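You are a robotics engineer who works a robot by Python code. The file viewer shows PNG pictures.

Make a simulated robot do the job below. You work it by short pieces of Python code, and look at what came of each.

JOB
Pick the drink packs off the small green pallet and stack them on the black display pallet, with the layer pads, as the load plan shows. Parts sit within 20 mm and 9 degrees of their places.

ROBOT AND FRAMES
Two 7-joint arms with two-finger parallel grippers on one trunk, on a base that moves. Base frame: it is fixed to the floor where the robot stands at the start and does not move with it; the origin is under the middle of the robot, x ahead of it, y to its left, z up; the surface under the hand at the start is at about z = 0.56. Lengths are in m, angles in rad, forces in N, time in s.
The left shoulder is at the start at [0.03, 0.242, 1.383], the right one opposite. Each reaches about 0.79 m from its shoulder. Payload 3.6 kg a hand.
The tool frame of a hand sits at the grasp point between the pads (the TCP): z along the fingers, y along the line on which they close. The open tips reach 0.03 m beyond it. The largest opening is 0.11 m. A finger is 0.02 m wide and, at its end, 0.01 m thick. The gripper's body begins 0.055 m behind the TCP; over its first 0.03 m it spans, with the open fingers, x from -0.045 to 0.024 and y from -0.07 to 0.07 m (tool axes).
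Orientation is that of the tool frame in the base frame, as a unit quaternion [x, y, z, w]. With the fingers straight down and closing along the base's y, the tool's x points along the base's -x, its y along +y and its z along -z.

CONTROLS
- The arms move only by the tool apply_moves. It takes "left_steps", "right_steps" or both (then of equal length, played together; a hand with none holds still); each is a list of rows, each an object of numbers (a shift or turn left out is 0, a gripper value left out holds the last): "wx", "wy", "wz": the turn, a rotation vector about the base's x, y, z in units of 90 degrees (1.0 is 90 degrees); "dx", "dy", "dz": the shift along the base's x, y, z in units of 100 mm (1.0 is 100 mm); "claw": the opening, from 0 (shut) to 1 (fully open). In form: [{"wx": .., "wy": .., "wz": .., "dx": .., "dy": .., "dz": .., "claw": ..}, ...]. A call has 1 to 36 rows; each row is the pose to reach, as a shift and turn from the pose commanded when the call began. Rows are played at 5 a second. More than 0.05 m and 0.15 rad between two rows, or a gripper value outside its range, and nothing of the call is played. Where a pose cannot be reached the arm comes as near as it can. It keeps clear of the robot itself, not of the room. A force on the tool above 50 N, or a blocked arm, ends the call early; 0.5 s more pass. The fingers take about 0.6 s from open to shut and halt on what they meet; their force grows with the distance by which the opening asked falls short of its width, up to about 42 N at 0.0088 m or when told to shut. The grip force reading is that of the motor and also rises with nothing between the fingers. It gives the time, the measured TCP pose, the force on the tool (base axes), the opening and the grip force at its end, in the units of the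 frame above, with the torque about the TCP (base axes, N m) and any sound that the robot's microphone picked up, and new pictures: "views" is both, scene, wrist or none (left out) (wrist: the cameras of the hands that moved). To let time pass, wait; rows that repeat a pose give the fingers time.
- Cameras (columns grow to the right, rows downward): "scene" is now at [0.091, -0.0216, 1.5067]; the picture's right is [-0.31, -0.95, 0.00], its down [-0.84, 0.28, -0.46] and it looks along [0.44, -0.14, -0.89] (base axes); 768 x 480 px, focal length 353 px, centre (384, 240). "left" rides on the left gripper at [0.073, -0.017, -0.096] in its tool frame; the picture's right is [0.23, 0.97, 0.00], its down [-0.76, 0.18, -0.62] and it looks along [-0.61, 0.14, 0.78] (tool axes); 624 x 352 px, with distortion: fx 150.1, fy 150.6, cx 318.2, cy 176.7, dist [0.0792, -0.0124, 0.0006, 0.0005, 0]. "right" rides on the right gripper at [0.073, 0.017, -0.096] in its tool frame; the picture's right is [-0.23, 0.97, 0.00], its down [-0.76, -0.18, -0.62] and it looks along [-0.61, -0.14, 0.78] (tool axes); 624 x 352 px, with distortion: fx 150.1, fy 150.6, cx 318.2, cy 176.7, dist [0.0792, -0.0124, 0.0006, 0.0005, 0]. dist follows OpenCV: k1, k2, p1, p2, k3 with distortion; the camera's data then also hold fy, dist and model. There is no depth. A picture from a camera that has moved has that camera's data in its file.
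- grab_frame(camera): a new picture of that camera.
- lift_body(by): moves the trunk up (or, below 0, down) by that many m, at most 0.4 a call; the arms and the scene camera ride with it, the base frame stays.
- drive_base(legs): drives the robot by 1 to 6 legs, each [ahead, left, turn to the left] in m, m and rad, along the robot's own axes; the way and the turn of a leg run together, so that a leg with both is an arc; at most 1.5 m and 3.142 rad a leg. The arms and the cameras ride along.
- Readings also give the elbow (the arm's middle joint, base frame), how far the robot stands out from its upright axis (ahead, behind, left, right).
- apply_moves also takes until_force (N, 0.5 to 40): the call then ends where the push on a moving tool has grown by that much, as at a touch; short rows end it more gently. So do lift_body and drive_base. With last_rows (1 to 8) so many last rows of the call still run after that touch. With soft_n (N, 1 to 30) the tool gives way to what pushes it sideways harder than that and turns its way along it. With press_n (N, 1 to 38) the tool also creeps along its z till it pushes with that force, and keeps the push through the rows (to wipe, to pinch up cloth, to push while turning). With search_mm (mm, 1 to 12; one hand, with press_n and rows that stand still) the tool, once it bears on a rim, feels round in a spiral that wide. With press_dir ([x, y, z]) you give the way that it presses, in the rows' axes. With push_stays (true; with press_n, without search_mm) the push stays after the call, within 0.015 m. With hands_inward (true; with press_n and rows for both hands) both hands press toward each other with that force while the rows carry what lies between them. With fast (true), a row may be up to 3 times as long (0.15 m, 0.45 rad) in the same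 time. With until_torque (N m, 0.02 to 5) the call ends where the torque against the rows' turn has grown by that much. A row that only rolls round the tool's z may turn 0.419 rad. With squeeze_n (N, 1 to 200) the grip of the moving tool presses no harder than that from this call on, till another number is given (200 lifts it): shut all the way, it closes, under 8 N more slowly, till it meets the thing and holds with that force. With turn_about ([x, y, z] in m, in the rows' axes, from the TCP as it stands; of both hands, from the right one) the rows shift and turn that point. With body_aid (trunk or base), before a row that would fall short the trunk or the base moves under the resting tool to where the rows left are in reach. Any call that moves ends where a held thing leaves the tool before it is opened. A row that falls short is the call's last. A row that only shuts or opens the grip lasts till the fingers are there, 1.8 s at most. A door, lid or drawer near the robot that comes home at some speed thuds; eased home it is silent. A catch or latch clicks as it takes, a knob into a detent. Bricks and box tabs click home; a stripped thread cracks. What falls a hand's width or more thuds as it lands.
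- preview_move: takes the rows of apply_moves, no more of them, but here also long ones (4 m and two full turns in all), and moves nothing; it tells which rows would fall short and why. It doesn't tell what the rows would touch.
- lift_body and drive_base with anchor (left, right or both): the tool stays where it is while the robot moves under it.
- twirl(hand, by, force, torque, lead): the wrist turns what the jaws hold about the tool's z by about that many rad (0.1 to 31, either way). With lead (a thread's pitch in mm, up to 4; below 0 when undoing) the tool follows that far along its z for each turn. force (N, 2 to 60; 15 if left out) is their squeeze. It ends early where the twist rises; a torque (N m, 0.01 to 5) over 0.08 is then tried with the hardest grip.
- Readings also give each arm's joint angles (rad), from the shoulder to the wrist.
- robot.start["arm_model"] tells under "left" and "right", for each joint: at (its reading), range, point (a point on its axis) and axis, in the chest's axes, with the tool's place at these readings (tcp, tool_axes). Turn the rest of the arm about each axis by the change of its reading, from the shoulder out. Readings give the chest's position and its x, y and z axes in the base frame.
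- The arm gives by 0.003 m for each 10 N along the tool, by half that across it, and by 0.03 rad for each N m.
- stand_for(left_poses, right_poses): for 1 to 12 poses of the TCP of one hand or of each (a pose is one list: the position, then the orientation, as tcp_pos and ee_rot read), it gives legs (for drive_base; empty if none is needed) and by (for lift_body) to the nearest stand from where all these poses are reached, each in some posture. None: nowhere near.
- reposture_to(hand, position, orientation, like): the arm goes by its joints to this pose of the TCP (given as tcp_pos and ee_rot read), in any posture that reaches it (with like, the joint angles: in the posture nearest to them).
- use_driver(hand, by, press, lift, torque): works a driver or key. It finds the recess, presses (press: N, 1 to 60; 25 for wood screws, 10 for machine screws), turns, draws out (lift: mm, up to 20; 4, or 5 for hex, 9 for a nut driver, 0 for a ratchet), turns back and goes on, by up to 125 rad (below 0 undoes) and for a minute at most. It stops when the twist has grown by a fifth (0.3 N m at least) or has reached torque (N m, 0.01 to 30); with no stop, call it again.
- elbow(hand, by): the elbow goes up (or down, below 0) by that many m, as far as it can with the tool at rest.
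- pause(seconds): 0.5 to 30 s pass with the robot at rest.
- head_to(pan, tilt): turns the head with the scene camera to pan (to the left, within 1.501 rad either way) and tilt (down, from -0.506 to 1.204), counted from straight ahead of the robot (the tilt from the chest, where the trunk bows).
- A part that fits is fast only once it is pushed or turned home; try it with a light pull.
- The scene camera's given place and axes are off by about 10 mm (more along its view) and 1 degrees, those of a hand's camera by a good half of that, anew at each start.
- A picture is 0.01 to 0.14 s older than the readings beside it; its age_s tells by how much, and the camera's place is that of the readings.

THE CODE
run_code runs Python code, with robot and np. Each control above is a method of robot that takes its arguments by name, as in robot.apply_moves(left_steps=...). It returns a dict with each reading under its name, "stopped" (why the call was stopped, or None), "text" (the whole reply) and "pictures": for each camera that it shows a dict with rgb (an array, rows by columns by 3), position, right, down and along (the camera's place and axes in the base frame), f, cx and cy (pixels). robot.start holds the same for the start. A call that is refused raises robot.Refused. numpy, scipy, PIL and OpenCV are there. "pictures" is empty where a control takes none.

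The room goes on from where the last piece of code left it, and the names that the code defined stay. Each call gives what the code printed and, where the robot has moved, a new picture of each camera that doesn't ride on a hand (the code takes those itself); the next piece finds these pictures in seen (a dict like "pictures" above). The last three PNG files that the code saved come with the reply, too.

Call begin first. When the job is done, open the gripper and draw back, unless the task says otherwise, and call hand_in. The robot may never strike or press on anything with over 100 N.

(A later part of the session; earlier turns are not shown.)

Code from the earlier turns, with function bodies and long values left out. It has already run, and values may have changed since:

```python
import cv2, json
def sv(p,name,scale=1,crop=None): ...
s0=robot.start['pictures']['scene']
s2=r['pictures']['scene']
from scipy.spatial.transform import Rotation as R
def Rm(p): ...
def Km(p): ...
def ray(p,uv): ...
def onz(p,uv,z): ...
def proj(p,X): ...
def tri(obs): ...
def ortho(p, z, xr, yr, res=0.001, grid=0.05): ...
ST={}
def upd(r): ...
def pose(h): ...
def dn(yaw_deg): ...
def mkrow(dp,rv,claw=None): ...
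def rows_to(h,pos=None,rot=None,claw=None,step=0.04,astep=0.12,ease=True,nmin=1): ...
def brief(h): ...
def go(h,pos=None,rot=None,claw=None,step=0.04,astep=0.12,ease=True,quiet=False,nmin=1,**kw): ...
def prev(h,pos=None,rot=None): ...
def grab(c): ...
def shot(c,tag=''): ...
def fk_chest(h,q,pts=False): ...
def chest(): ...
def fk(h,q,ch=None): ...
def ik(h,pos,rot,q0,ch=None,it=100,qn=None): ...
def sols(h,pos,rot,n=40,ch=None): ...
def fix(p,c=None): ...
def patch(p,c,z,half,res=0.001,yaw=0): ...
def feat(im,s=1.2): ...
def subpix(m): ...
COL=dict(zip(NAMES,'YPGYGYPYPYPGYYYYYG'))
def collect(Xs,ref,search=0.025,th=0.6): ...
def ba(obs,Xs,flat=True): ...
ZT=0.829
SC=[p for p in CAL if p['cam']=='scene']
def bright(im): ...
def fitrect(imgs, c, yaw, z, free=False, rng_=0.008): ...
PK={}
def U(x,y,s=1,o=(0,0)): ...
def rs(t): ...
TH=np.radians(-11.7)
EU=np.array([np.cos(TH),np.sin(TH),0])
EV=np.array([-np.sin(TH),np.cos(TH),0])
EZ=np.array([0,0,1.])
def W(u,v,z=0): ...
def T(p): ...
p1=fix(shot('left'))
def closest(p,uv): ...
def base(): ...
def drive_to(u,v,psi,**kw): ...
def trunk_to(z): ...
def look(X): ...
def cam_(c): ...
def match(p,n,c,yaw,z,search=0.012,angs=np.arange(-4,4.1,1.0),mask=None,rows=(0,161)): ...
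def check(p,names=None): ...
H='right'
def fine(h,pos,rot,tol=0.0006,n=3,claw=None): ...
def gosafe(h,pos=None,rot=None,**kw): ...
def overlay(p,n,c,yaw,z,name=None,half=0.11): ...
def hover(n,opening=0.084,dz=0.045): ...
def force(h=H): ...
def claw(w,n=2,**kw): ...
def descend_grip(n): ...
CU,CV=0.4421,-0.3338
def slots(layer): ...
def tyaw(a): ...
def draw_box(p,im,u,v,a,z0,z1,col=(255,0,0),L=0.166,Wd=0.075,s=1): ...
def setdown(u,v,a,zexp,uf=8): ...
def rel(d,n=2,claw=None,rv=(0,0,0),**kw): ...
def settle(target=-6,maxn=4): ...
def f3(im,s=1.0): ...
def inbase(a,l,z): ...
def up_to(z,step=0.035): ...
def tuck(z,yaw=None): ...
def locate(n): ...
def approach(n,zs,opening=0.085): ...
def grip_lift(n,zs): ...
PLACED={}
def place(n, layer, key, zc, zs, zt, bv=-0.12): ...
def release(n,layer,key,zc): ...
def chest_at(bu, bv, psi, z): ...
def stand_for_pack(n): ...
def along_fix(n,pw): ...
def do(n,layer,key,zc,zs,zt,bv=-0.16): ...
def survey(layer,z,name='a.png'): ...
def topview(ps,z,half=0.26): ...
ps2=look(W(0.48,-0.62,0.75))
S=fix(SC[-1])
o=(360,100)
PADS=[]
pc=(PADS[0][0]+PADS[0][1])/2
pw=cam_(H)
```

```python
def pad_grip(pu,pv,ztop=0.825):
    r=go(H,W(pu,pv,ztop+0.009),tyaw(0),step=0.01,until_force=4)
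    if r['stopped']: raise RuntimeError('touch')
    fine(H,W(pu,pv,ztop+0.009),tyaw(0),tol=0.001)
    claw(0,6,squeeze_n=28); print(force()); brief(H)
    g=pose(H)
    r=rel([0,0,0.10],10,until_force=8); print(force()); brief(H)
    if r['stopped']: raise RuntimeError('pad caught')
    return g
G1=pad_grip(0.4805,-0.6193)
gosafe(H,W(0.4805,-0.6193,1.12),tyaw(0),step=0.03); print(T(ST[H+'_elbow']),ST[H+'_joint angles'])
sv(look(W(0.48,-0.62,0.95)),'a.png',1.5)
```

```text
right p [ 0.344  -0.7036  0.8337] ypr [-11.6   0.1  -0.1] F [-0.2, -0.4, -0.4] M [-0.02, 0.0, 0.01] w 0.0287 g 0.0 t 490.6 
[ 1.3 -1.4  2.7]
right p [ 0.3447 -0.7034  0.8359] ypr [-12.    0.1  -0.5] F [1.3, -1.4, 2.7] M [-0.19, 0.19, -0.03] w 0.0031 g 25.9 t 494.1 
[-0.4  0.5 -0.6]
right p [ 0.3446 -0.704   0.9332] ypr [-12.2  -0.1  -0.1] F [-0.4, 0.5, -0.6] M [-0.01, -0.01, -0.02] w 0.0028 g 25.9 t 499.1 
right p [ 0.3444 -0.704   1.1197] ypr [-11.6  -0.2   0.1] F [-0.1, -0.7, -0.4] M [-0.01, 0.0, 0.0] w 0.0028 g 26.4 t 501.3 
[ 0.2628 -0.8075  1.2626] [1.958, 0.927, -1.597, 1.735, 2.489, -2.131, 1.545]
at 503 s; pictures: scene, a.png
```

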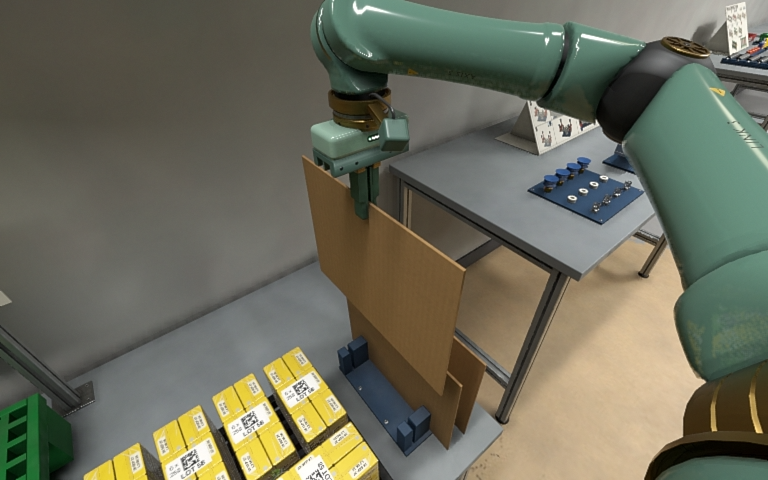

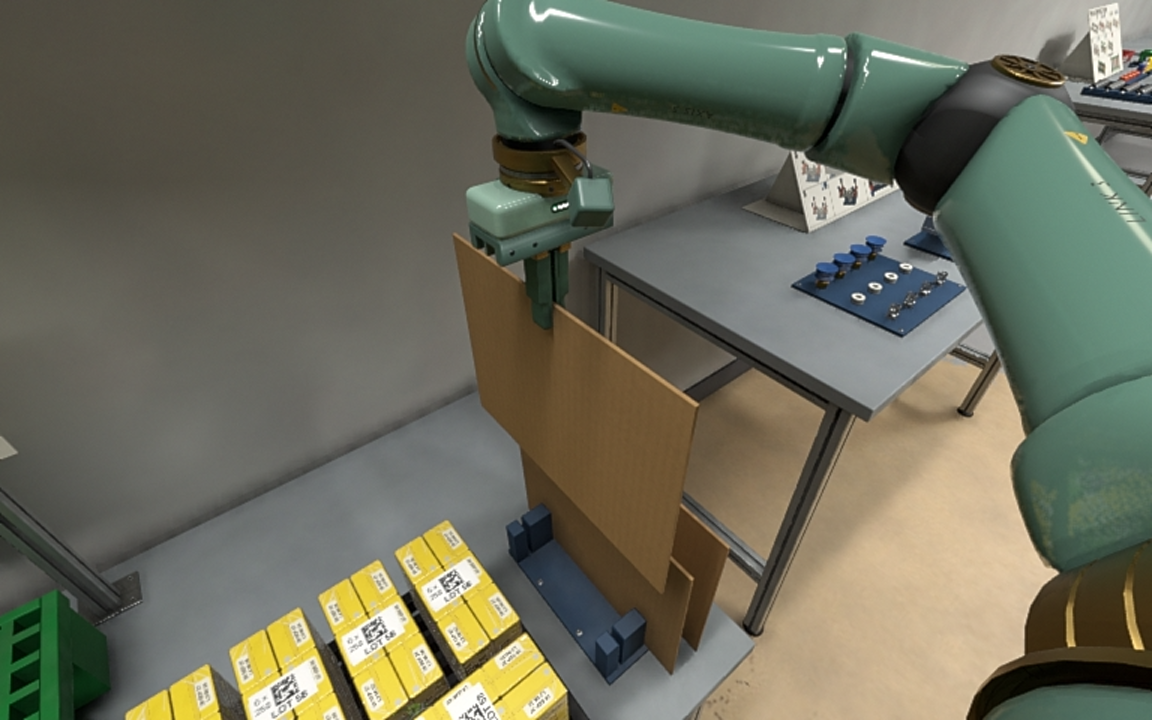

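```python
drive_to(-0.30,-0.08,0); brief(H); print(T(pose(H)[0]))
def flat(pitch=0):
    # tool z along +u (pitched down by 'pitch'), tool x along -v
    M=np.stack([-EV,-EZ,EU],1); return R.from_rotvec(EV*np.radians(pitch))*R.from_matrix(M)
print((flat(90)*tyaw(90).inv()).magnitude())
q=np.array(ST[H+'_joint angles'])
from scipy.spatial.transform import Slerp
def simpath(wps,q,n=10):
    p0,r0=pose(H)
    for p1_,r1 in wps:
        sl=Slerp([0,1],R.concatenate([r0,r1]))
        for t in np.linspace(0,1,n+1)[1:]:
            q,e=ik(H,p0+(p1_-p0)*t,sl(t),q)
            if e>1e-3: print('  fail',t,e)
        print(np.round(q,2),'elbow',T(fk(H,q)[2][3])); p0,r0=p1_,r1
simpath([(W(0.15,CV,1.12),tyaw(90)),(W(0.22,CV,1.05),flat(45)),(W(0.28,CV,0.95),flat(0)),(W(0.28,CV,0.795),flat(0))],q)
print(prev(H,W(0.15,CV,1.12),tyaw(90)))
```

```text
base [-0.3038 -0.0796 -0.3894] t 506.1 
right p [ 0.1028 -0.4006  1.1199] ypr [-11.6   0.1   0.3] F [-0.1, 0.1, 0.5] M [0.01, 0.01, 0.05] w 0.0028 g 25.4 t 506.1 
[ 0.1819 -0.3714  1.1199]
1.5700924586837752e-16
[ 1.73  0.89 -1.27  1.89  2.59 -2.38  0.33] elbow [-0.0212 -0.5502  1.2224]
[ 1.06  0.96 -0.9   2.21  1.22 -1.77 -0.01] elbow [-0.0678 -0.5658  1.1046]
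[ 0.57  0.78 -0.95  1.81 -0.61 -0.96  0.4 ] elbow [-0.1205 -0.5261  0.9999]
[ 0.52  0.53 -1.06  1.21 -1.21 -0.92  1.  ] elbow [-0.1159 -0.4608  0.9539]
every row is in reach
at 506 s; pictures: scene
```

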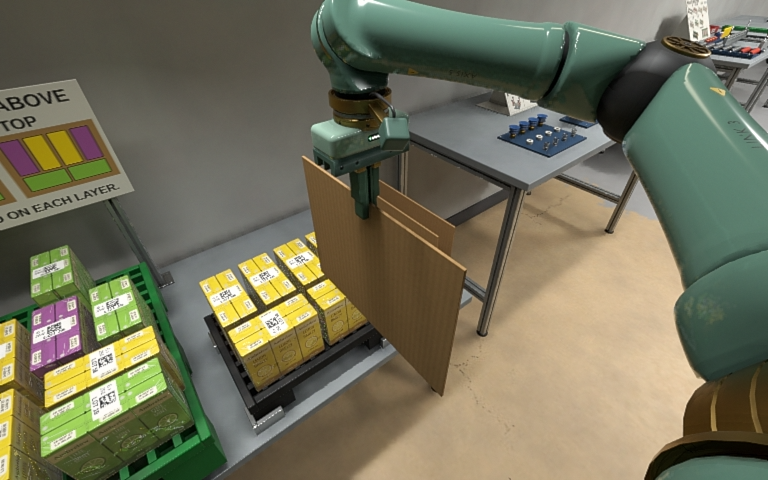

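```python
gosafe(H,W(0.15,CV,1.12),tyaw(90),astep=0.1)
gosafe(H,W(0.22,CV,1.06),flat(45),astep=0.07); print(ST[H+'_joint angles'])
gosafe(H,W(0.275,CV,0.95),flat(0),astep=0.06); print(ST[H+'_joint angles'],T(ST[H+'_elbow']))
gosafe(H,W(0.275,CV,0.84),flat(0),step=0.02); fine(H,W(0.275,CV,0.84),flat(0),tol=0.001); print(ST[H+'_joint angles'],T(ST[H+'_elbow']))
ps=look(W(CU,CV,0.8)); pw=cam_(H)
sv(topview(ps,0.842),'a.png'); sv(pw,'b.png',2); print(T(pose(H)[0]),np.degrees((pose(H)[1]*flat(0).inv()).as_rotvec()))
```

```text
right p [ 0.0786 -0.3579  1.1215] ypr [78.2 -0.   0.4] F [1.9, 0.5, -0.5] M [-0.01, 0.04, 0.0] w 0.0028 g 26.3 t 510.0 
right p [ 0.1471 -0.371   1.0591] ypr [ 78.2   0.  -45.3] F [-0.2, -0.8, -0.1] M [-0.01, 0.04, 0.03] w 0.0028 g 26.5 t 513.3 
[1.089, 0.955, -0.909, 2.213, 1.244, -1.789, 0.009]
right p [ 0.203  -0.382   0.9506] ypr [ 78.4   0.1 -90.1] F [-0.4, 0.6, -1.2] M [0.03, 0.09, 0.0] w 0.0028 g 26.2 t 516.7 
[0.578, 0.789, -0.972, 1.824, -0.606, -0.976, 0.412] [-0.1209 -0.529   1.0045]
right p [ 0.2    -0.384   0.8391] ypr [ 78.4   0.1 -90.1] F [-0.1, 0.2, -0.7] M [0.0, 0.08, -0.01] w 0.0028 g 26.1 t 518.7 
[0.515, 0.632, -1.037, 1.445, -1.019, -0.927, 0.789] [-0.1241 -0.4868  0.9655]
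[ 0.2738 -0.333   0.8394] [ 0.1256  0.1023 -0.1201]
at 523 s; pictures: scene, a.png, b.png
```

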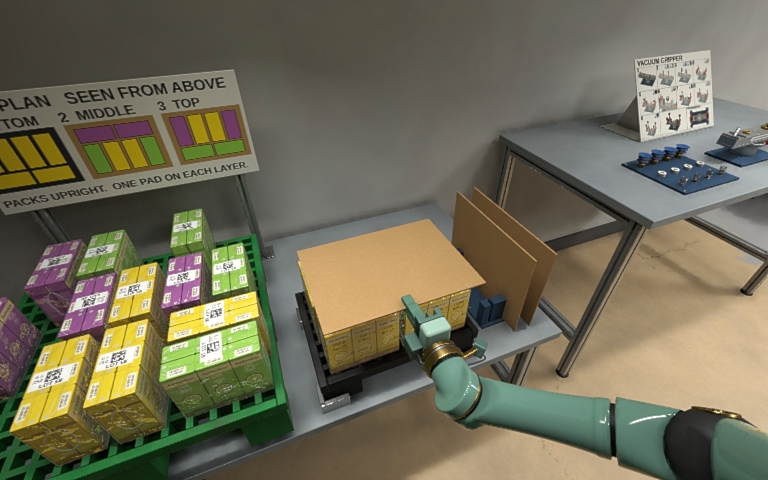

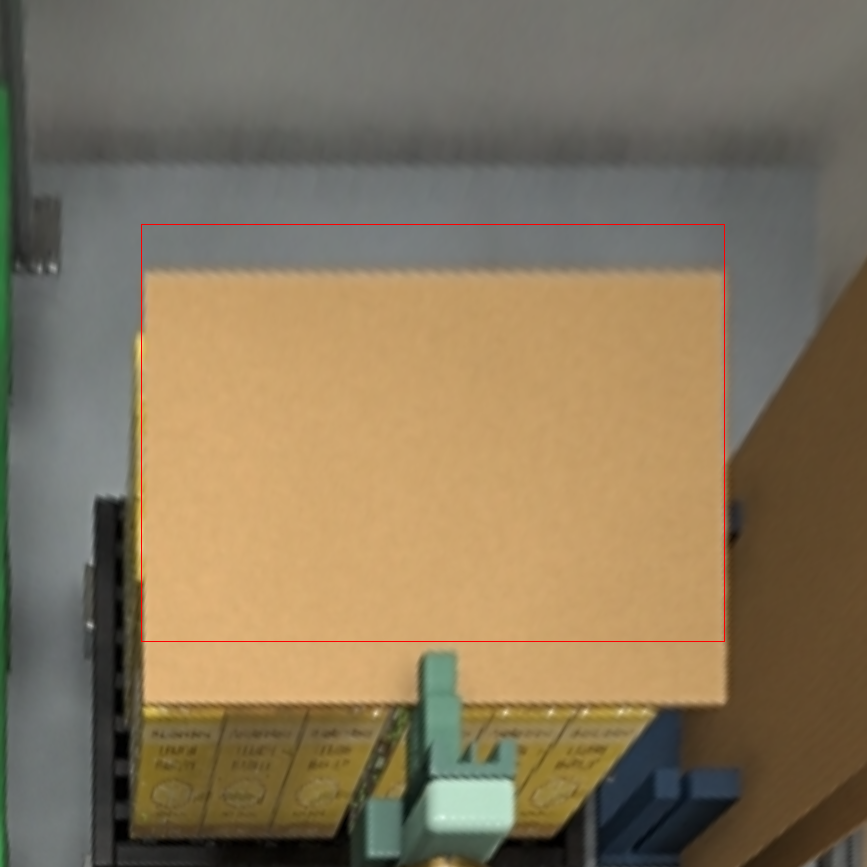

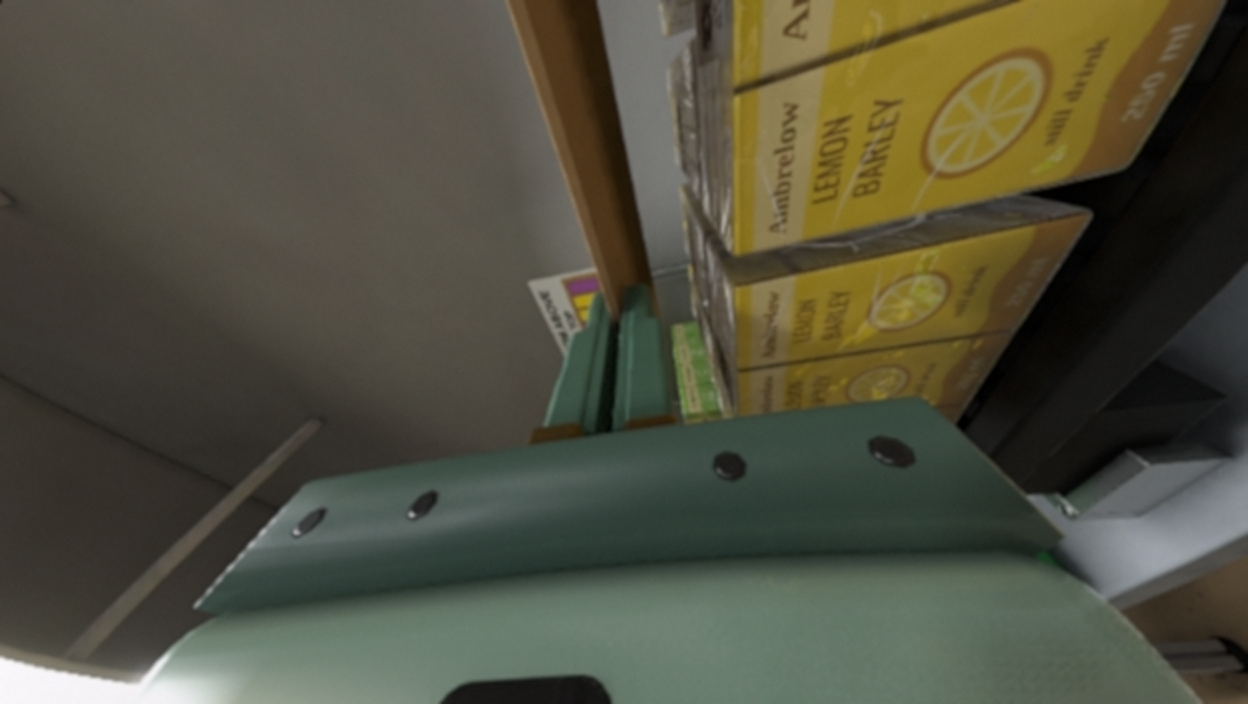

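```python
def pad_lay(ztop):
    fine(H,W(0.277,CV+0.001,ztop+0.022),flat(0),tol=0.001) if False else None
    gosafe(H,W(0.277,CV+0.001,ztop+0.02),flat(0),step=0.01,quiet=True); fine(H,W(0.277,CV+0.001,ztop+0.02),flat(0),tol=0.001)
    r=go(H,W(0.277,CV+0.001,ztop+0.0025),flat(0),step=0.003,ease=False,until_force=2.5); print(force()); brief(H); print(T(pose(H)[0]))
    pw=cam_(H); sv(pw,'b.png',2)
pad_lay(0.789)
```

```text
right p [ 0.2049 -0.381   0.792 ] ypr [ 78.3  -0.  -90.1] F [0.2, -1.1, 2.6] M [-0.03, -0.02, 0.01] w 0.0028 g 25.7 t 527.8 
[ 0.6 -1.3  1.1]
right p [ 0.2049 -0.3809  0.7919] ypr [ 78.3   0.  -90.2] F [0.6, -1.3, 1.1] M [-0.01, -0.03, 0.02] w 0.0028 g 26.0 t 528.4 
[ 0.2779 -0.3314  0.7919]
at 528 s; pictures: scene, b.png
```

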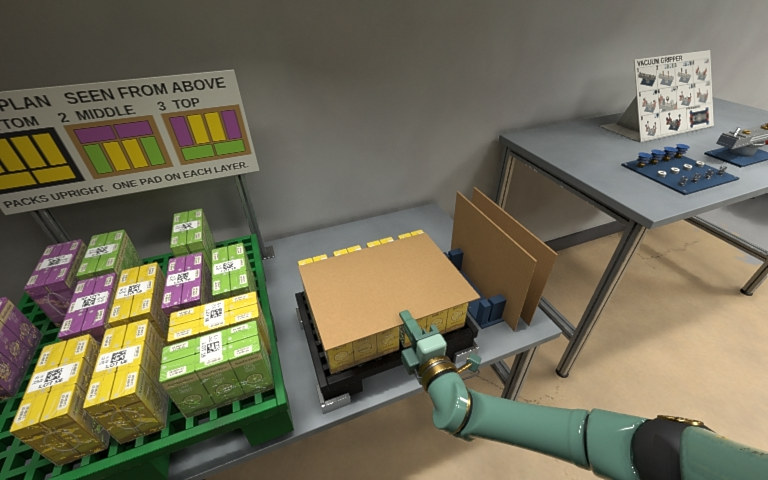

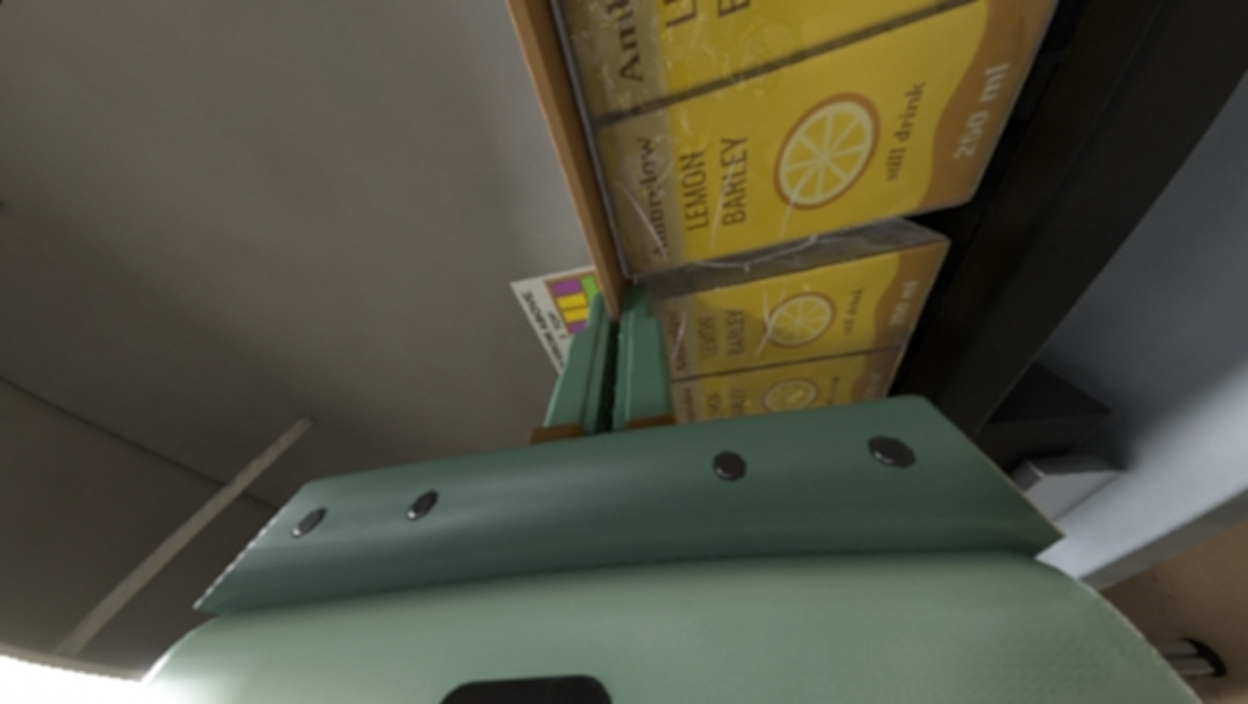

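```python
def pad_release(ztop):
    claw(0.024,3); brief(H)
    z=pose(H)[0][2]
    gosafe(H,W(0.24,CV,z),flat(0),step=0.012,quiet=True)
    claw(0.0,5,squeeze_n=10)
    fine(H,W(0.243,CV,z+0.003),flat(0),tol=0.001); brief(H)
    return z
def pad_push(z,uend):
    r=go(H,W(uend,CV,z+0.003),flat(0),step=0.003,ease=False,until_force=3); print(T(pose(H)[0]))
    sv(cam_(H),'b.png',2)
    gosafe(H,W(0.22,CV,z+0.003),flat(0),step=0.015,quiet=True)
zp=pad_release(0.789)
a=topview(cam_('scene'),0.794)
pad_push(zp,0.282)
ps=cam_('scene'); sv(np.hstack([a,topview(ps,0.794)]),'a.png')
```

```text
right p [ 0.2033 -0.3806  0.7912] ypr [ 78.4  -0.1 -90.1] F [0.1, 0.4, -1.0] M [-0.03, -0.01, 0.02] w 0.0237 g 0.1 t 529.4 
right p [ 0.1702 -0.3782  0.7941] ypr [ 78.4   0.3 -90.1] F [-0.4, -0.1, -0.4] M [-0.01, -0.01, 0.02] w 0.0004 g 0.0 t 535.3 
right p [ 0.2081 -0.3825  0.795 ] ypr [ 78.3  -0.1 -90.1] F [-0.5, 0.4, -0.3] M [0.03, -0.01, -0.03] w 0.0004 g 0.0 t 538.3 
[ 0.2813 -0.3324  0.795 ]
at 540 s; pictures: scene, b.png, a.png
```

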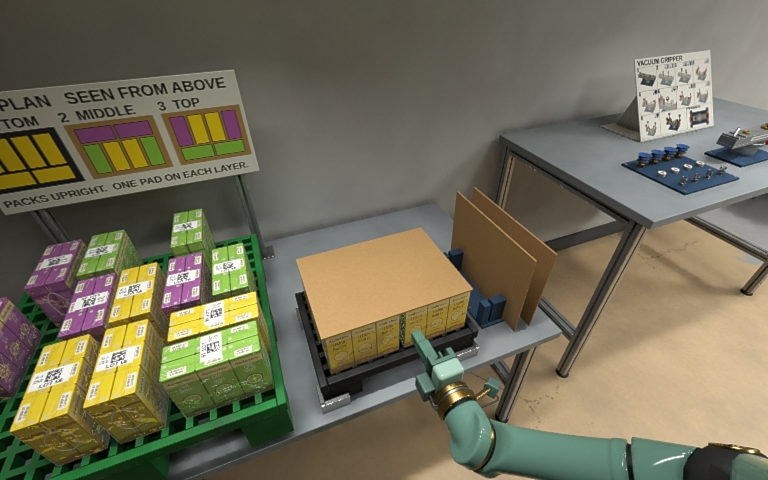

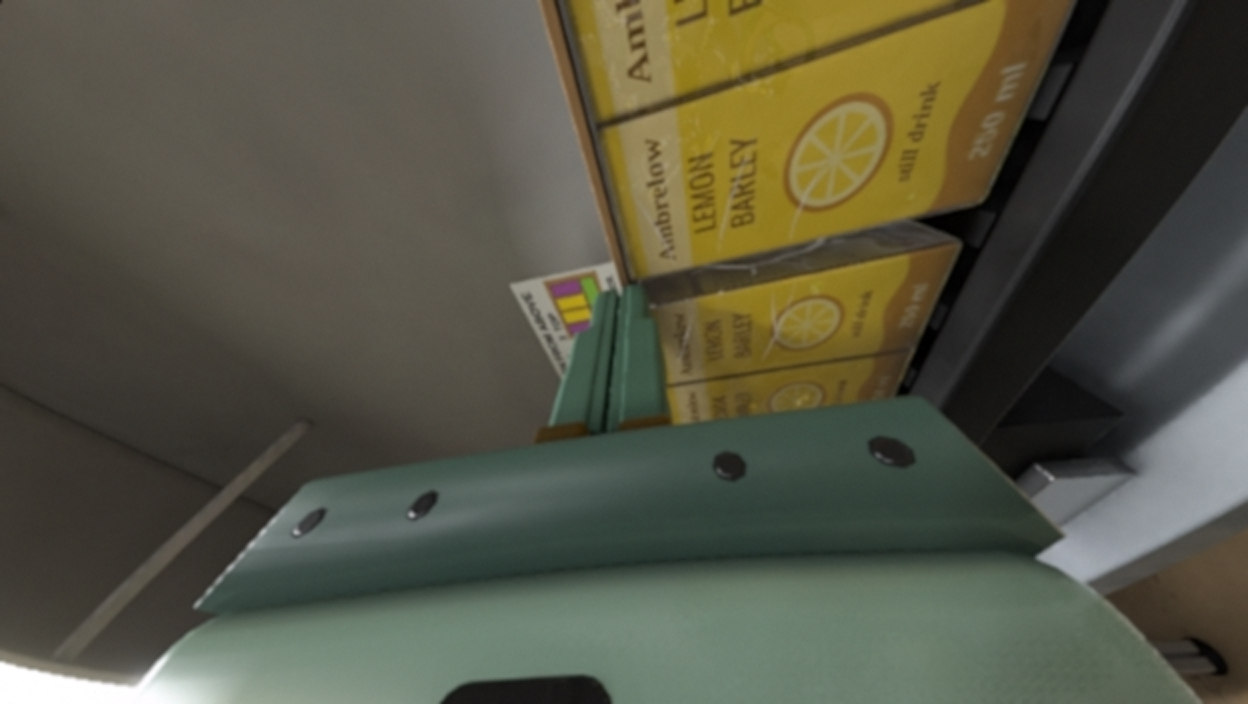

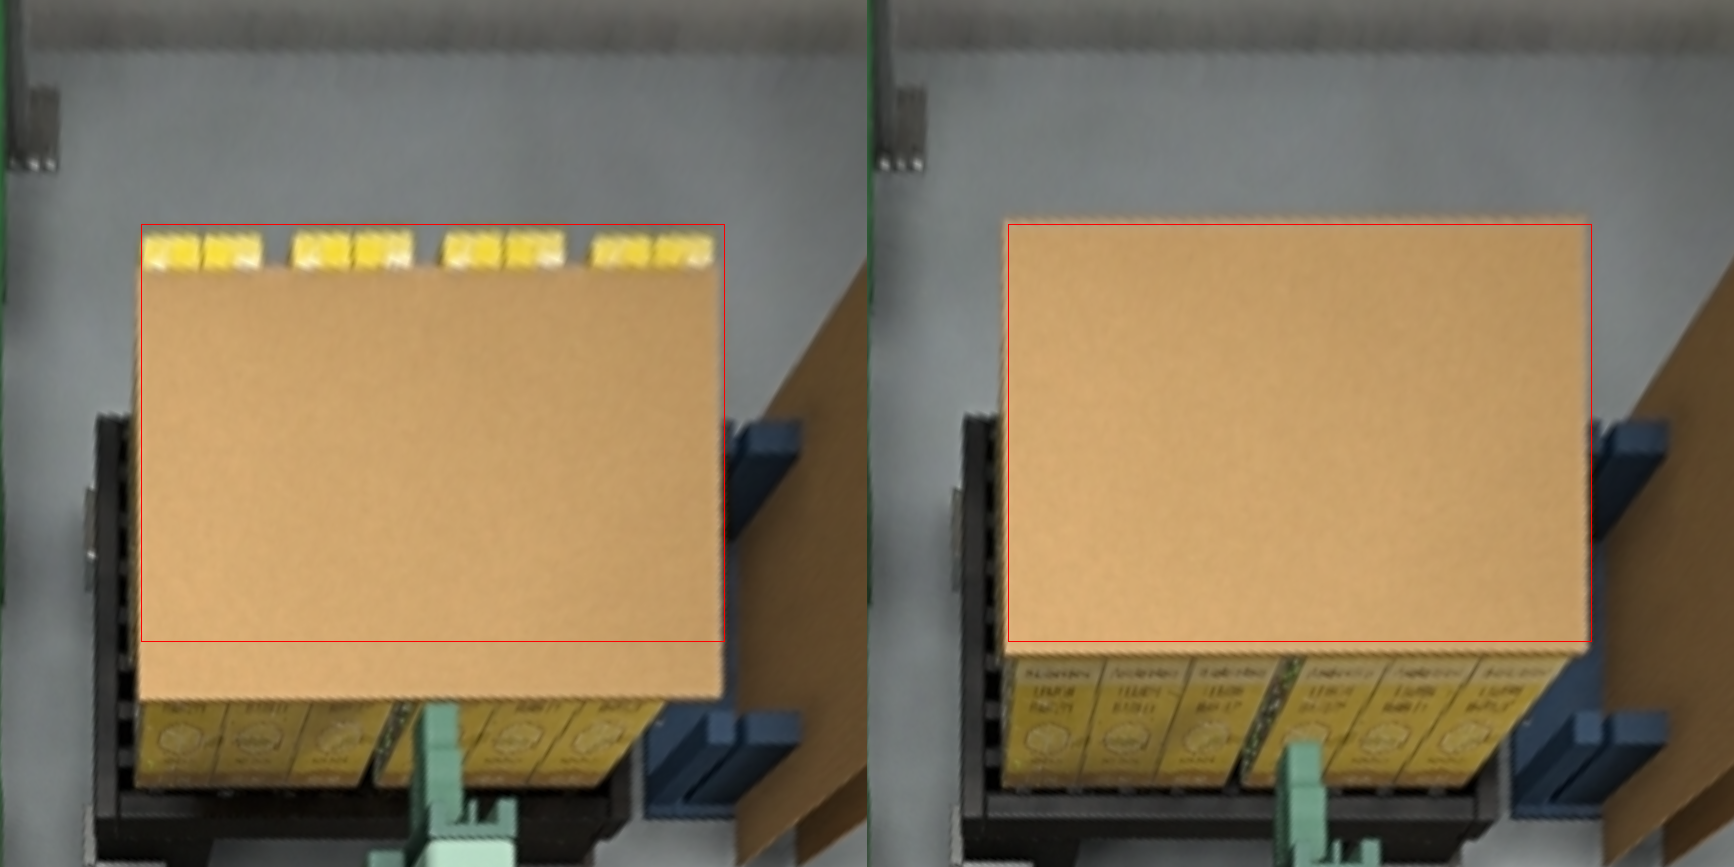

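```python
def unflat(z):
    gosafe(H,W(0.20,CV,z),flat(0),quiet=True)
    gosafe(H,W(0.18,CV,z+0.08),flat(45),astep=0.09,quiet=True)
    gosafe(H,W(0.15,CV,z+0.12),tyaw(90),astep=0.1,quiet=True)
    gosafe(H,W(0.12,CV,z+0.12),tyaw(0),quiet=True); claw(0.085,4,squeeze_n=200)
    print(ST[H+'_joint angles'],T(ST[H+'_elbow'])); brief(H)
unflat(0.95)
tuck(1.05); drive_to(-0.02,0.1,0)
def do(n,layer,key,zc,zs,zt,bv=-0.16):
    pw=approach(n,zs if T(pose(H)[0])[1]<-0.1 else 1.02); sv(overlay(pw,n,*PK[n],ZT),'b.png')
    along_fix(n,pw); grip_lift(n,1.02); place(n,layer,key,zc,zs,zt,bv)
do('F2',2,'cR',0.930,1.11,1.30,bv=-0.18)
```

```text
[1.745, 0.983, -1.461, 2.046, 2.375, -2.089, 1.77] [-0.0429 -0.5684  1.2238]
right p [ 0.0514 -0.3519  1.07  ] ypr [-11.6   0.1  -0.1] F [0.4, -0.2, -0.9] M [-0.04, -0.02, -0.03] w 0.0852 g 0.0 t 551.6 
base [-0.0129  0.1033 -0.0456] t 555.9 
base [ 0.0178  0.4271 39.5457] t 562.1 
F2 scene says [0.5 0.4] 0.03 0.77
right p [0.7995 0.2182 0.8766] ypr [-11.5  -0.3   0. ] F [-0.5, -1.2, -1.1] M [0.02, 0.0, -0.01] w 0.0852 g 0.1 t 570.9 
elbow [0.5137 0.203  1.1408] [1.307, 1.028, -1.408, 1.105, 1.929, -1.573, 1.229]
wrist says [1.6 0. ] -0.94 0.55
right p [0.8018 0.2188 0.8322] ypr [-10.9   0.2  -0. ] F [0.1, -0.3, 0.6] M [-0.01, -0.02, -0.03] w 0.0852 g 0.2 t 573.3 
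right p [0.8018 0.2186 0.8323] ypr [-10.9   0.2  -0. ] F [-2.9, 0.5, -0.9] M [-0.08, -0.38, -0.09] w 0.0746 g 41.8 t 574.6 
right p [0.8016 0.2181 0.861 ] ypr [-10.8   0.    0.2] F [-0.2, -0.4, -16.0] M [-0.05, -0.01, -0.01] w 0.0746 g 42.2 t 577.3 
chest [0.1267, 0.4289, 1.3008] [0.8801, 0.4702, -0.0663] 
base [ 0.0038 -0.1868  0.5846] t 590.4 
right p [ 0.4338 -0.5205  0.926 ] ypr [78.2  0.2  0.1] F [0.5, -0.6, -14.8] M [-0.08, -0.01, -0.06] w 0.0746 g 41.6 t 612.9 STOP stopped in row 11 (right hand): the force on the tool changed by as much as was asked; the commanded pose now lies on the row's line, as far along as the tool got
right p [ 0.4341 -0.5205  0.9262] ypr [78.2  0.2  0.1] F [-0.5, -0.5, -15.2] M [-0.08, 0.0, -0.06] w 0.0746 g 42.3 t 613.5 
  settle 0.9259 [  0.3   0.1 -11.1]
  settle 0.9259 [ 1.6  2.4 -8.3]
  settle 0.9258 [-0.7  1.7 -5.4]
right p [ 0.4338 -0.5206  0.926 ] ypr [78.2  0.1  0.2] F [0.3, -0.4, 1.1] M [0.0, -0.01, -0.02] w 0.0798 g 0.1 t 619.4 
right p [ 0.4356 -0.521   0.9707] ypr [78.2  0.1  0.2] F [-0.2, 0.0, -0.9] M [0.0, 0.05, -0.02] w 0.0798 g 0.0 t 621.8
at 622 s; pictures: scene, b.png, a.png
```

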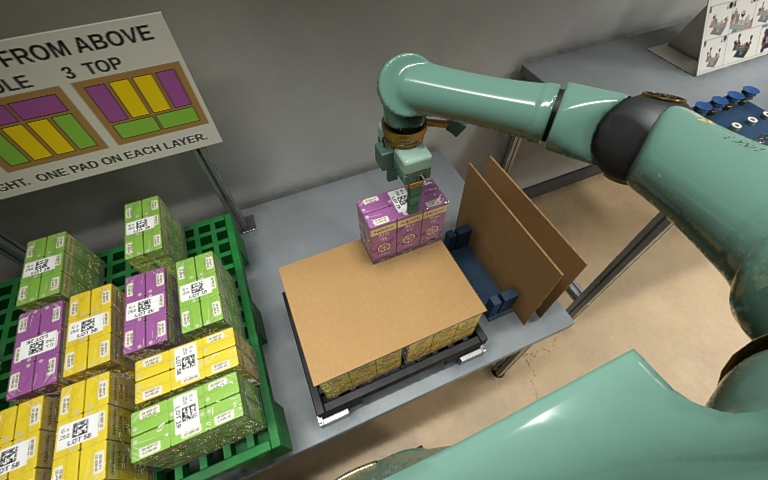

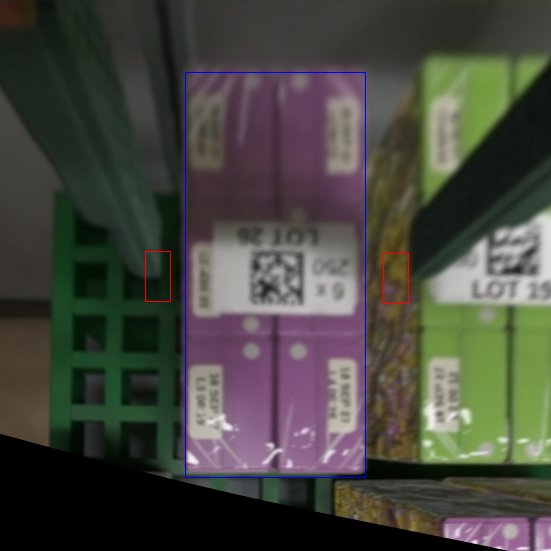

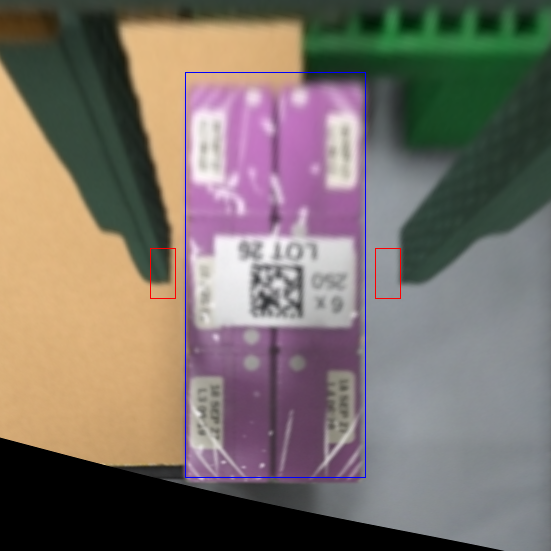

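```python
do('M1',2,'cL',0.926,1.11,1.30,bv=-0.08)
do('F3',2,'l4',0.926,1.11,1.30,bv=-0.16)
```

```text
base [-0.0099  0.6307  2.017 ] t 632.0 
chest [0.1618, 0.6128, 1.2105] [0.9776, -0.1683, -0.1266] 
M1 scene says [0.6 0.9] -0.01 0.66
right p [0.6483 0.3486 0.8758] ypr [-12.1   0.1  -0. ] F [-0.2, -0.8, -0.3] M [-0.01, -0.04, -0.02] w 0.0847 g 0.0 t 641.3 
elbow [0.3495 0.292  1.1295] [1.431, 0.456, -1.588, 1.206, 1.88, -1.627, 1.299]
wrist says [2.3 0. ] -0.38 0.52
right p [0.6503 0.3467 0.8309] ypr [-11.9   0.1  -0. ] F [0.0, -0.2, -0.3] M [0.0, -0.01, 0.0] w 0.0847 g 0.1 t 643.7 
right p [0.651  0.3485 0.8312] ypr [-11.9   0.1  -0. ] F [0.8, 2.0, -0.4] M [0.01, 0.0, 0.01] w 0.0747 g 41.6 t 645.0 
right p [0.6527 0.3491 0.8598] ypr [-12.4   0.1  -0.2] F [-0.3, -0.3, -16.3] M [0.03, -0.02, -0.02] w 0.0747 g 42.3 t 647.5 
chest [0.1433, 0.6155, 1.3002] [0.9833, -0.1692, -0.0665] 
base [-0.0042 -0.0664 -0.5613] t 658.5 
right p [ 0.4709 -0.3478  0.9239] ypr [78.2  0.   0. ] F [0.2, 0.2, -13.5] M [-0.11, -0.06, 0.06] w 0.0747 g 41.7 t 680.6 STOP stopped in row 10 (right hand): the force on the tool changed by as much as was asked; the commanded pose now lies on the row's line, as far along as the tool got
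right p [ 0.471  -0.3479  0.9239] ypr [78.2  0.   0.2] F [-0.3, -0.3, -13.7] M [-0.03, -0.1, 0.04] w 0.0747 g 41.9 t 681.2 
  settle 0.9238 [-0.6 -0.5 -7.2]
  settle 0.9238 [ 2.3  0.2 -3.3]
right p [ 0.4709 -0.3468  0.9231] ypr [78.2  0.3  0.1] F [-0.2, 0.0, 0.1] M [0.0, -0.01, 0.0] w 0.0796 g 0.1 t 686.5 
right p [ 0.4709 -0.3468  0.9709] ypr [78.4  0.3  0.1] F [0.1, -0.7, -0.1] M [-0.02, -0.03, -0.02] w 0.0796 g 0.0 t 688.9 
base [ 0.0304  0.335  39.8322] t 698.9 
chest [0.1437, 0.3485, 1.1889] [0.8715, 0.4687, -0.1442] 
F3 scene says [0.4 0.3] -0.0 0.68
right p [0.7862 0.1239 0.8753] ypr [-11.6   0.    0.1] F [0.1, 0.6, 0.1] M [0.03, -0.02, 0.01] w 0.0848 g 0.1 t 709.6 
elbow [0.5381 0.0985 1.1482] [1.484, 1.1, -1.641, 1.216, 2.009, -1.513, 1.255]
wrist says [0.3 0.1] -0.43 0.51
right p [0.787  0.1238 0.8298] ypr [-10.9   0.    0.1] F [0.5, -0.4, -0.3] M [-0.01, -0.03, 0.02] w 0.0848 g 0.1 t 711.8 
right p [0.787  0.1237 0.8297] ypr [-10.9   0.    0.1] F [0.4, 1.5, 0.2] M [-0.32, -0.25, -0.13] w 0.0747 g 41.8 t 713.2 
right p [0.786  0.1235 0.8598] ypr [-11.5   0.1  -0.4] F [0.1, 0.2, -16.0] M [0.0, 0.01, -0.02] w 0.0747 g 41.2 t 715.7 
chest [0.1204, 0.3342, 1.3028] [0.8788, 0.4727, -0.0657] 
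base [ 0.0024 -0.159   0.1835] t 728.2 
right p [ 0.2948 -0.541   0.9258] ypr [-11.7   0.2  -0.1] F [-1.1, -0.1, -15.8] M [0.01, 0.0, -0.02] w 0.0747 g 41.9 t 746.2 STOP stopped in row 9 (right hand): the force on the tool changed by as much as was asked; the commanded pose now lies on the row's line, as far along as the tool got
right p [ 0.2945 -0.5422  0.9251] ypr [-11.7   0.1  -0. ] F [0.1, 0.8, -14.9] M [0.1, -0.06, 0.03] w 0.0747 g 42.2 t 746.8 
  settle 0.9251 [  0.3   0.2 -15. ]
  settle 0.9251 [  0.5  -1.  -11.5]
  settle 0.925 [ 0.4 -1.4 -7.9]
right p [ 0.2935 -0.5418  0.9246] ypr [-11.6   0.    0. ] F [1.0, 0.0, 0.7] M [-0.01, -0.01, 0.0] w 0.0796 g 0.1 t 752.1 
right p [ 0.2952 -0.5403  0.9704] ypr [-11.6   0.    0. ] F [-0.1, -0.4, 0.1] M [-0.02, 0.02, 0.03] w 0.0796 g 0.1 t 755.2
at 755 s; pictures: scene, b.png, a.png
```

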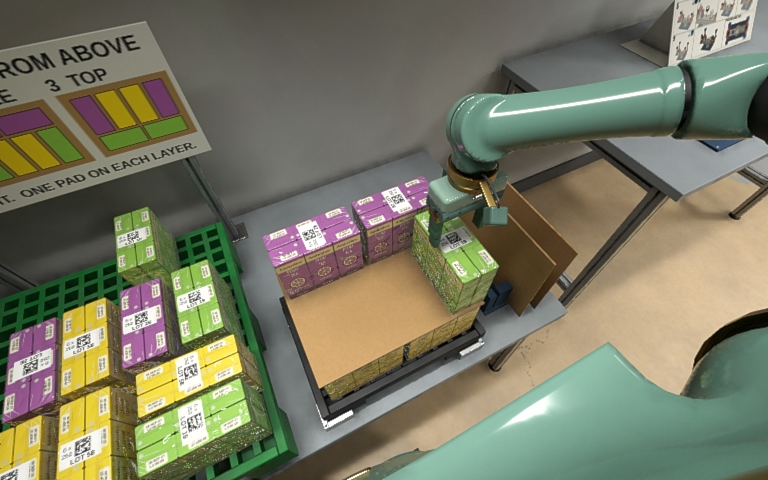

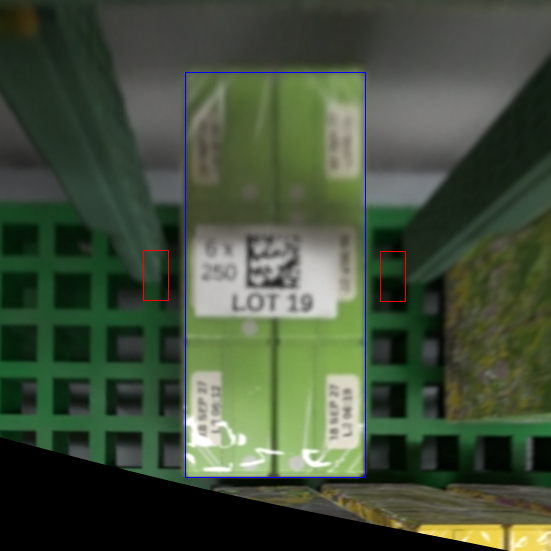

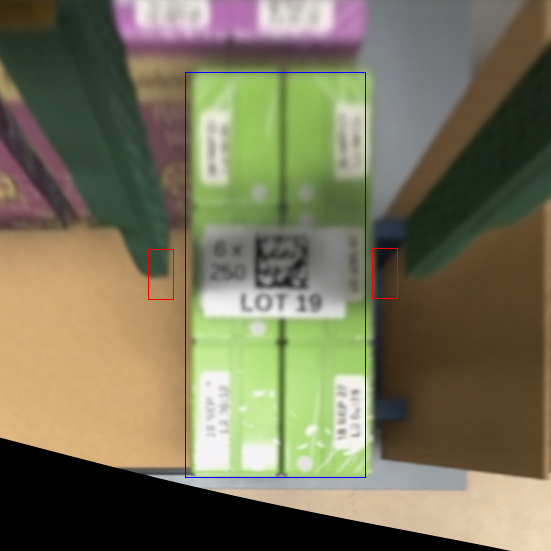

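```python
do('N3',2,'l3',0.926,1.11,1.30,bv=-0.14)
do('N4',2,'l2',0.926,1.11,1.30,bv=-0.10)
```

```text
base [ 0.0014  0.419  -0.6759] t 761.8 
chest [0.1316, 0.4028, 1.2107] [0.9703, -0.2061, -0.1269] 
N3 scene says [0.5 0.7] -0.07 0.67
right p [0.4308 0.2018 0.8723] ypr [-10.8  -0.4  -0.2] F [-0.2, -0.4, 1.2] M [0.05, 0.0, -0.02] w 0.0847 g 0.0 t 770.5 
elbow [0.3154 0.0095 1.1282] [1.414, 0.658, -1.744, 2.049, 1.695, -1.649, 1.923]
wrist says [ 2.3 -1.1] -1.01 0.55
right p [0.4312 0.1965 0.8332] ypr [-10.7   0.3  -0. ] F [0.4, 0.1, -0.6] M [0.0, -0.01, 0.01] w 0.0847 g 0.0 t 772.8 
right p [0.4325 0.1967 0.8332] ypr [-10.8   0.1  -0.2] F [1.9, 2.5, 0.2] M [-0.24, 0.27, -0.04] w 0.0748 g 42.2 t 774.1 
right p [0.4332 0.1992 0.8628] ypr [-11.3  -0.2   0.4] F [-0.1, 0.4, -16.0] M [-0.01, -0.01, 0.01] w 0.0748 g 42.3 t 776.0 
chest [0.1102, 0.4056, 1.3001] [0.976, -0.2072, -0.0667] 
base [ 0.0037 -0.1402 -0.4467] t 786.2 
right p [ 0.3134 -0.4512  0.9284] ypr [-12.1   0.2  -0.1] F [0.6, 0.2, -13.3] M [0.0, 0.01, -0.03] w 0.0748 g 41.6 t 805.2 STOP stopped in row 9 (right hand): the force on the tool changed by as much as was asked; the commanded pose now lies on the row's line, as far along as the tool got
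right p [ 0.3134 -0.4512  0.9284] ypr [-12.1   0.2  -0.1] F [0.4, 0.3, -13.6] M [0.01, 0.01, -0.01] w 0.0748 g 42.4 t 805.8 
  settle 0.9283 [  0.   -0.7 -11.5]
  settle 0.9283 [ 1.  -1.3 -8. ]
  settle 0.9283 [ 1.9  0.5 -5.4]
right p [ 0.3129 -0.4512  0.9285] ypr [-12.1  -0.1   0.2] F [1.3, -0.8, 0.1] M [0.01, 0.04, 0.01] w 0.0801 g 0.0 t 812.0 
right p [ 0.3132 -0.4522  0.9753] ypr [-12.1  -0.2   0.3] F [-0.1, -0.2, 1.1] M [-0.01, -0.04, -0.02] w 0.0801 g 0.0 t 814.4 
base [-0.0027  0.3216 -0.3894] t 820.2 
chest [0.1081, 0.3076, 1.2115] [0.9692, -0.2118, -0.1258] 
N4 scene says [0.5 0.5] -0.04 0.64
right p [0.4106 0.1066 0.8739] ypr [-12.6   0.3  -0. ] F [-0.1, -0.8, -0.3] M [-0.02, 0.02, -0.02] w 0.0847 g 0.1 t 829.5 
elbow [ 0.3134 -0.086   1.1355] [1.435, 0.642, -1.761, 2.028, 1.714, -1.628, 1.936]
wrist says [0.4 0.9] -0.41 0.57
right p [0.4115 0.1051 0.8323] ypr [-12.6  -0.3   0.3] F [0.1, -0.3, 0.4] M [0.01, 0.04, 0.0] w 0.0847 g 0.0 t 831.7 
right p [0.4104 0.105  0.8319] ypr [-12.6  -0.3   0.2] F [-0.1, -0.3, 0.1] M [0.05, 0.04, 0.05] w 0.0748 g 42.1 t 833.2 
right p [0.4138 0.1044 0.861 ] ypr [-12.5   0.    0. ] F [-0.9, -0.5, -16.3] M [0.04, 0.02, 0.01] w 0.0748 g 42.0 t 835.2 
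chest [0.0873, 0.3107, 1.303] [0.9749, -0.213, -0.0654] 
base [ 0.0009 -0.1003 -0.0456] t 845.0 
right p [ 0.3321 -0.3644  0.9259] ypr [-11.7  -0.2  -0.1] F [0.2, -1.1, -14.0] M [0.07, 0.02, -0.01] w 0.0748 g 42.1 t 865.5 STOP stopped in row 9 (right hand): the force on the tool changed by as much as was asked; the commanded pose now lies on the row's line, as far along as the tool got
right p [ 0.3321 -0.3644  0.9259] ypr [-11.7  -0.1  -0.1] F [-0.5, 0.4, -14.7] M [0.0, 0.04, -0.02] w 0.0748 g 42.3 t 866.0 
  settle 0.9258 [ -0.2  -1.2 -10.8]
  settle 0.9258 [ 1.  -2.1 -8.6]
  settle 0.9257 [ 0.5 -2.8 -5.4]
right p [ 0.3312 -0.3606  0.9267] ypr [-11.7  -0.1  -0.2] F [0.1, 0.8, 0.0] M [0.01, 0.0, 0.0] w 0.0797 g 0.0 t 871.5 
right p [ 0.3324 -0.3625  0.9717] ypr [-11.8  -0.1  -0.2] F [-0.4, 0.2, 0.2] M [0.0, 0.04, 0.01] w 0.0797 g 0.1 t 874.1
at 874 s; pictures: scene, b.png, a.png
```

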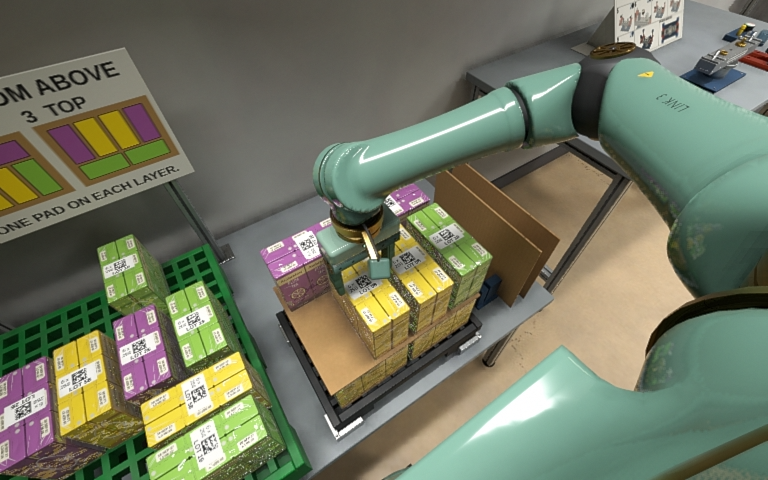

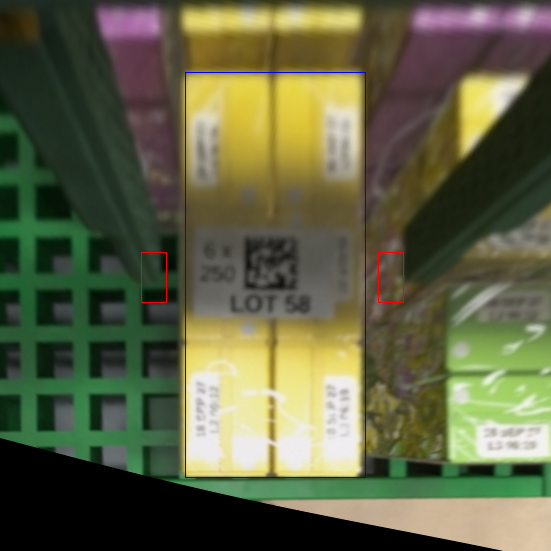

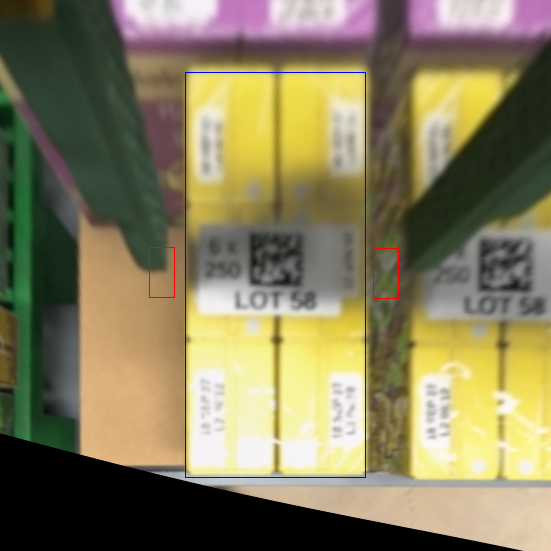

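```python
do('F5',2,'l1',0.926,1.11,1.30,bv=-0.06)
up_to(1.11); gosafe(H,W(0.3,-0.45,1.19),tyaw(0))
drive_to(0.0,-0.30,0)
ps=survey(2,0.922)
```

```text
base [ 0.0305  0.1491 40.0614] t 881.6 
chest [0.1054, 0.164, 1.1917] [0.8728, 0.4665, -0.1435] 
F5 scene says [0.2 0. ] -0.08 0.76
right p [ 0.7782 -0.0688  0.8728] ypr [-11.9  -0.5  -0.2] F [0.0, -0.2, 0.7] M [-0.01, 0.0, -0.03] w 0.0844 g 0.1 t 892.7 
elbow [ 0.5418 -0.0623  1.1413] [1.47, 1.007, -1.604, 1.004, 2.033, -1.539, 1.148]
wrist says [ 1.  -0.3] 0.0 0.58
right p [ 0.777  -0.0698  0.8319] ypr [-11.4   0.2  -0. ] F [-0.3, 0.2, -0.5] M [-0.01, -0.02, 0.02] w 0.0844 g 0.1 t 894.8 
right p [ 0.7773 -0.0695  0.8316] ypr [-11.4   0.2  -0. ] F [-1.0, 2.5, -1.0] M [0.03, -0.4, -0.06] w 0.0746 g 42.3 t 896.2 
right p [ 0.7776 -0.0704  0.8627] ypr [-11.4   0.1   0.1] F [-0.4, 0.8, -15.8] M [0.01, 0.02, -0.02] w 0.0746 g 42.2 t 898.8 
chest [0.0835, 0.1505, 1.2961] [0.8799, 0.4703, -0.0683] 
base [-0.0019 -0.069  -0.1029] t 909.9 
right p [ 0.3506 -0.2739  0.9261] ypr [-11.7   0.2  -0.3] F [0.5, 0.5, -11.9] M [0.05, 0.0, 0.0] w 0.0746 g 42.1 t 928.7 STOP stopped in row 10 (right hand): the force on the tool changed by as much as was asked; the commanded pose now lies on the row's line, as far along as the tool got
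right p [ 0.351  -0.2739  0.9261] ypr [-11.7   0.1  -0.4] F [-0.7, 0.9, -14.9] M [0.08, 0.04, 0.03] w 0.0746 g 42.2 t 929.3 
  settle 0.926 [ -0.1   0.1 -11.7]
  settle 0.9259 [-0.4 -2.2 -9.1]
  settle 0.9259 [ 1.2 -3.4 -4.7]
right p [ 0.3481 -0.2732  0.927 ] ypr [-11.7   0.1  -0.4] F [0.1, 0.0, 0.2] M [0.02, -0.01, 0.01] w 0.0799 g 0.1 t 934.9 
right p [ 0.3494 -0.2761  0.9722] ypr [-11.7   0.1  -0.4] F [0.2, 0.3, 0.7] M [0.0, 0.02, -0.01] w 0.0799 g 0.0 t 937.2 
right p [ 0.2033 -0.4998  1.1891] ypr [-11.8  -0.4   0.2] F [0.1, 0.4, 0.5] M [-0.01, -0.04, 0.0] w 0.0799 g 0.0 t 942.1 
base [ 0.0011 -0.294   0.1263] t 944.4 
cR F2 P [-0.4 -2.4] -0.6 0.62
cL M1 P [-0.2 -2.2] 0.1 0.65
l1 F5 G [-1.6 -2.3] -0.2 0.59
l2 N4 Y [ 0.8 -0.5] 0.0 0.53
l3 N3 Y [-1.3 -0.2] -0.7 0.61
l4 F3 G [ 0.5 -2. ] -0.1 0.61
at 946 s; pictures: scene, b.png, a.png
```

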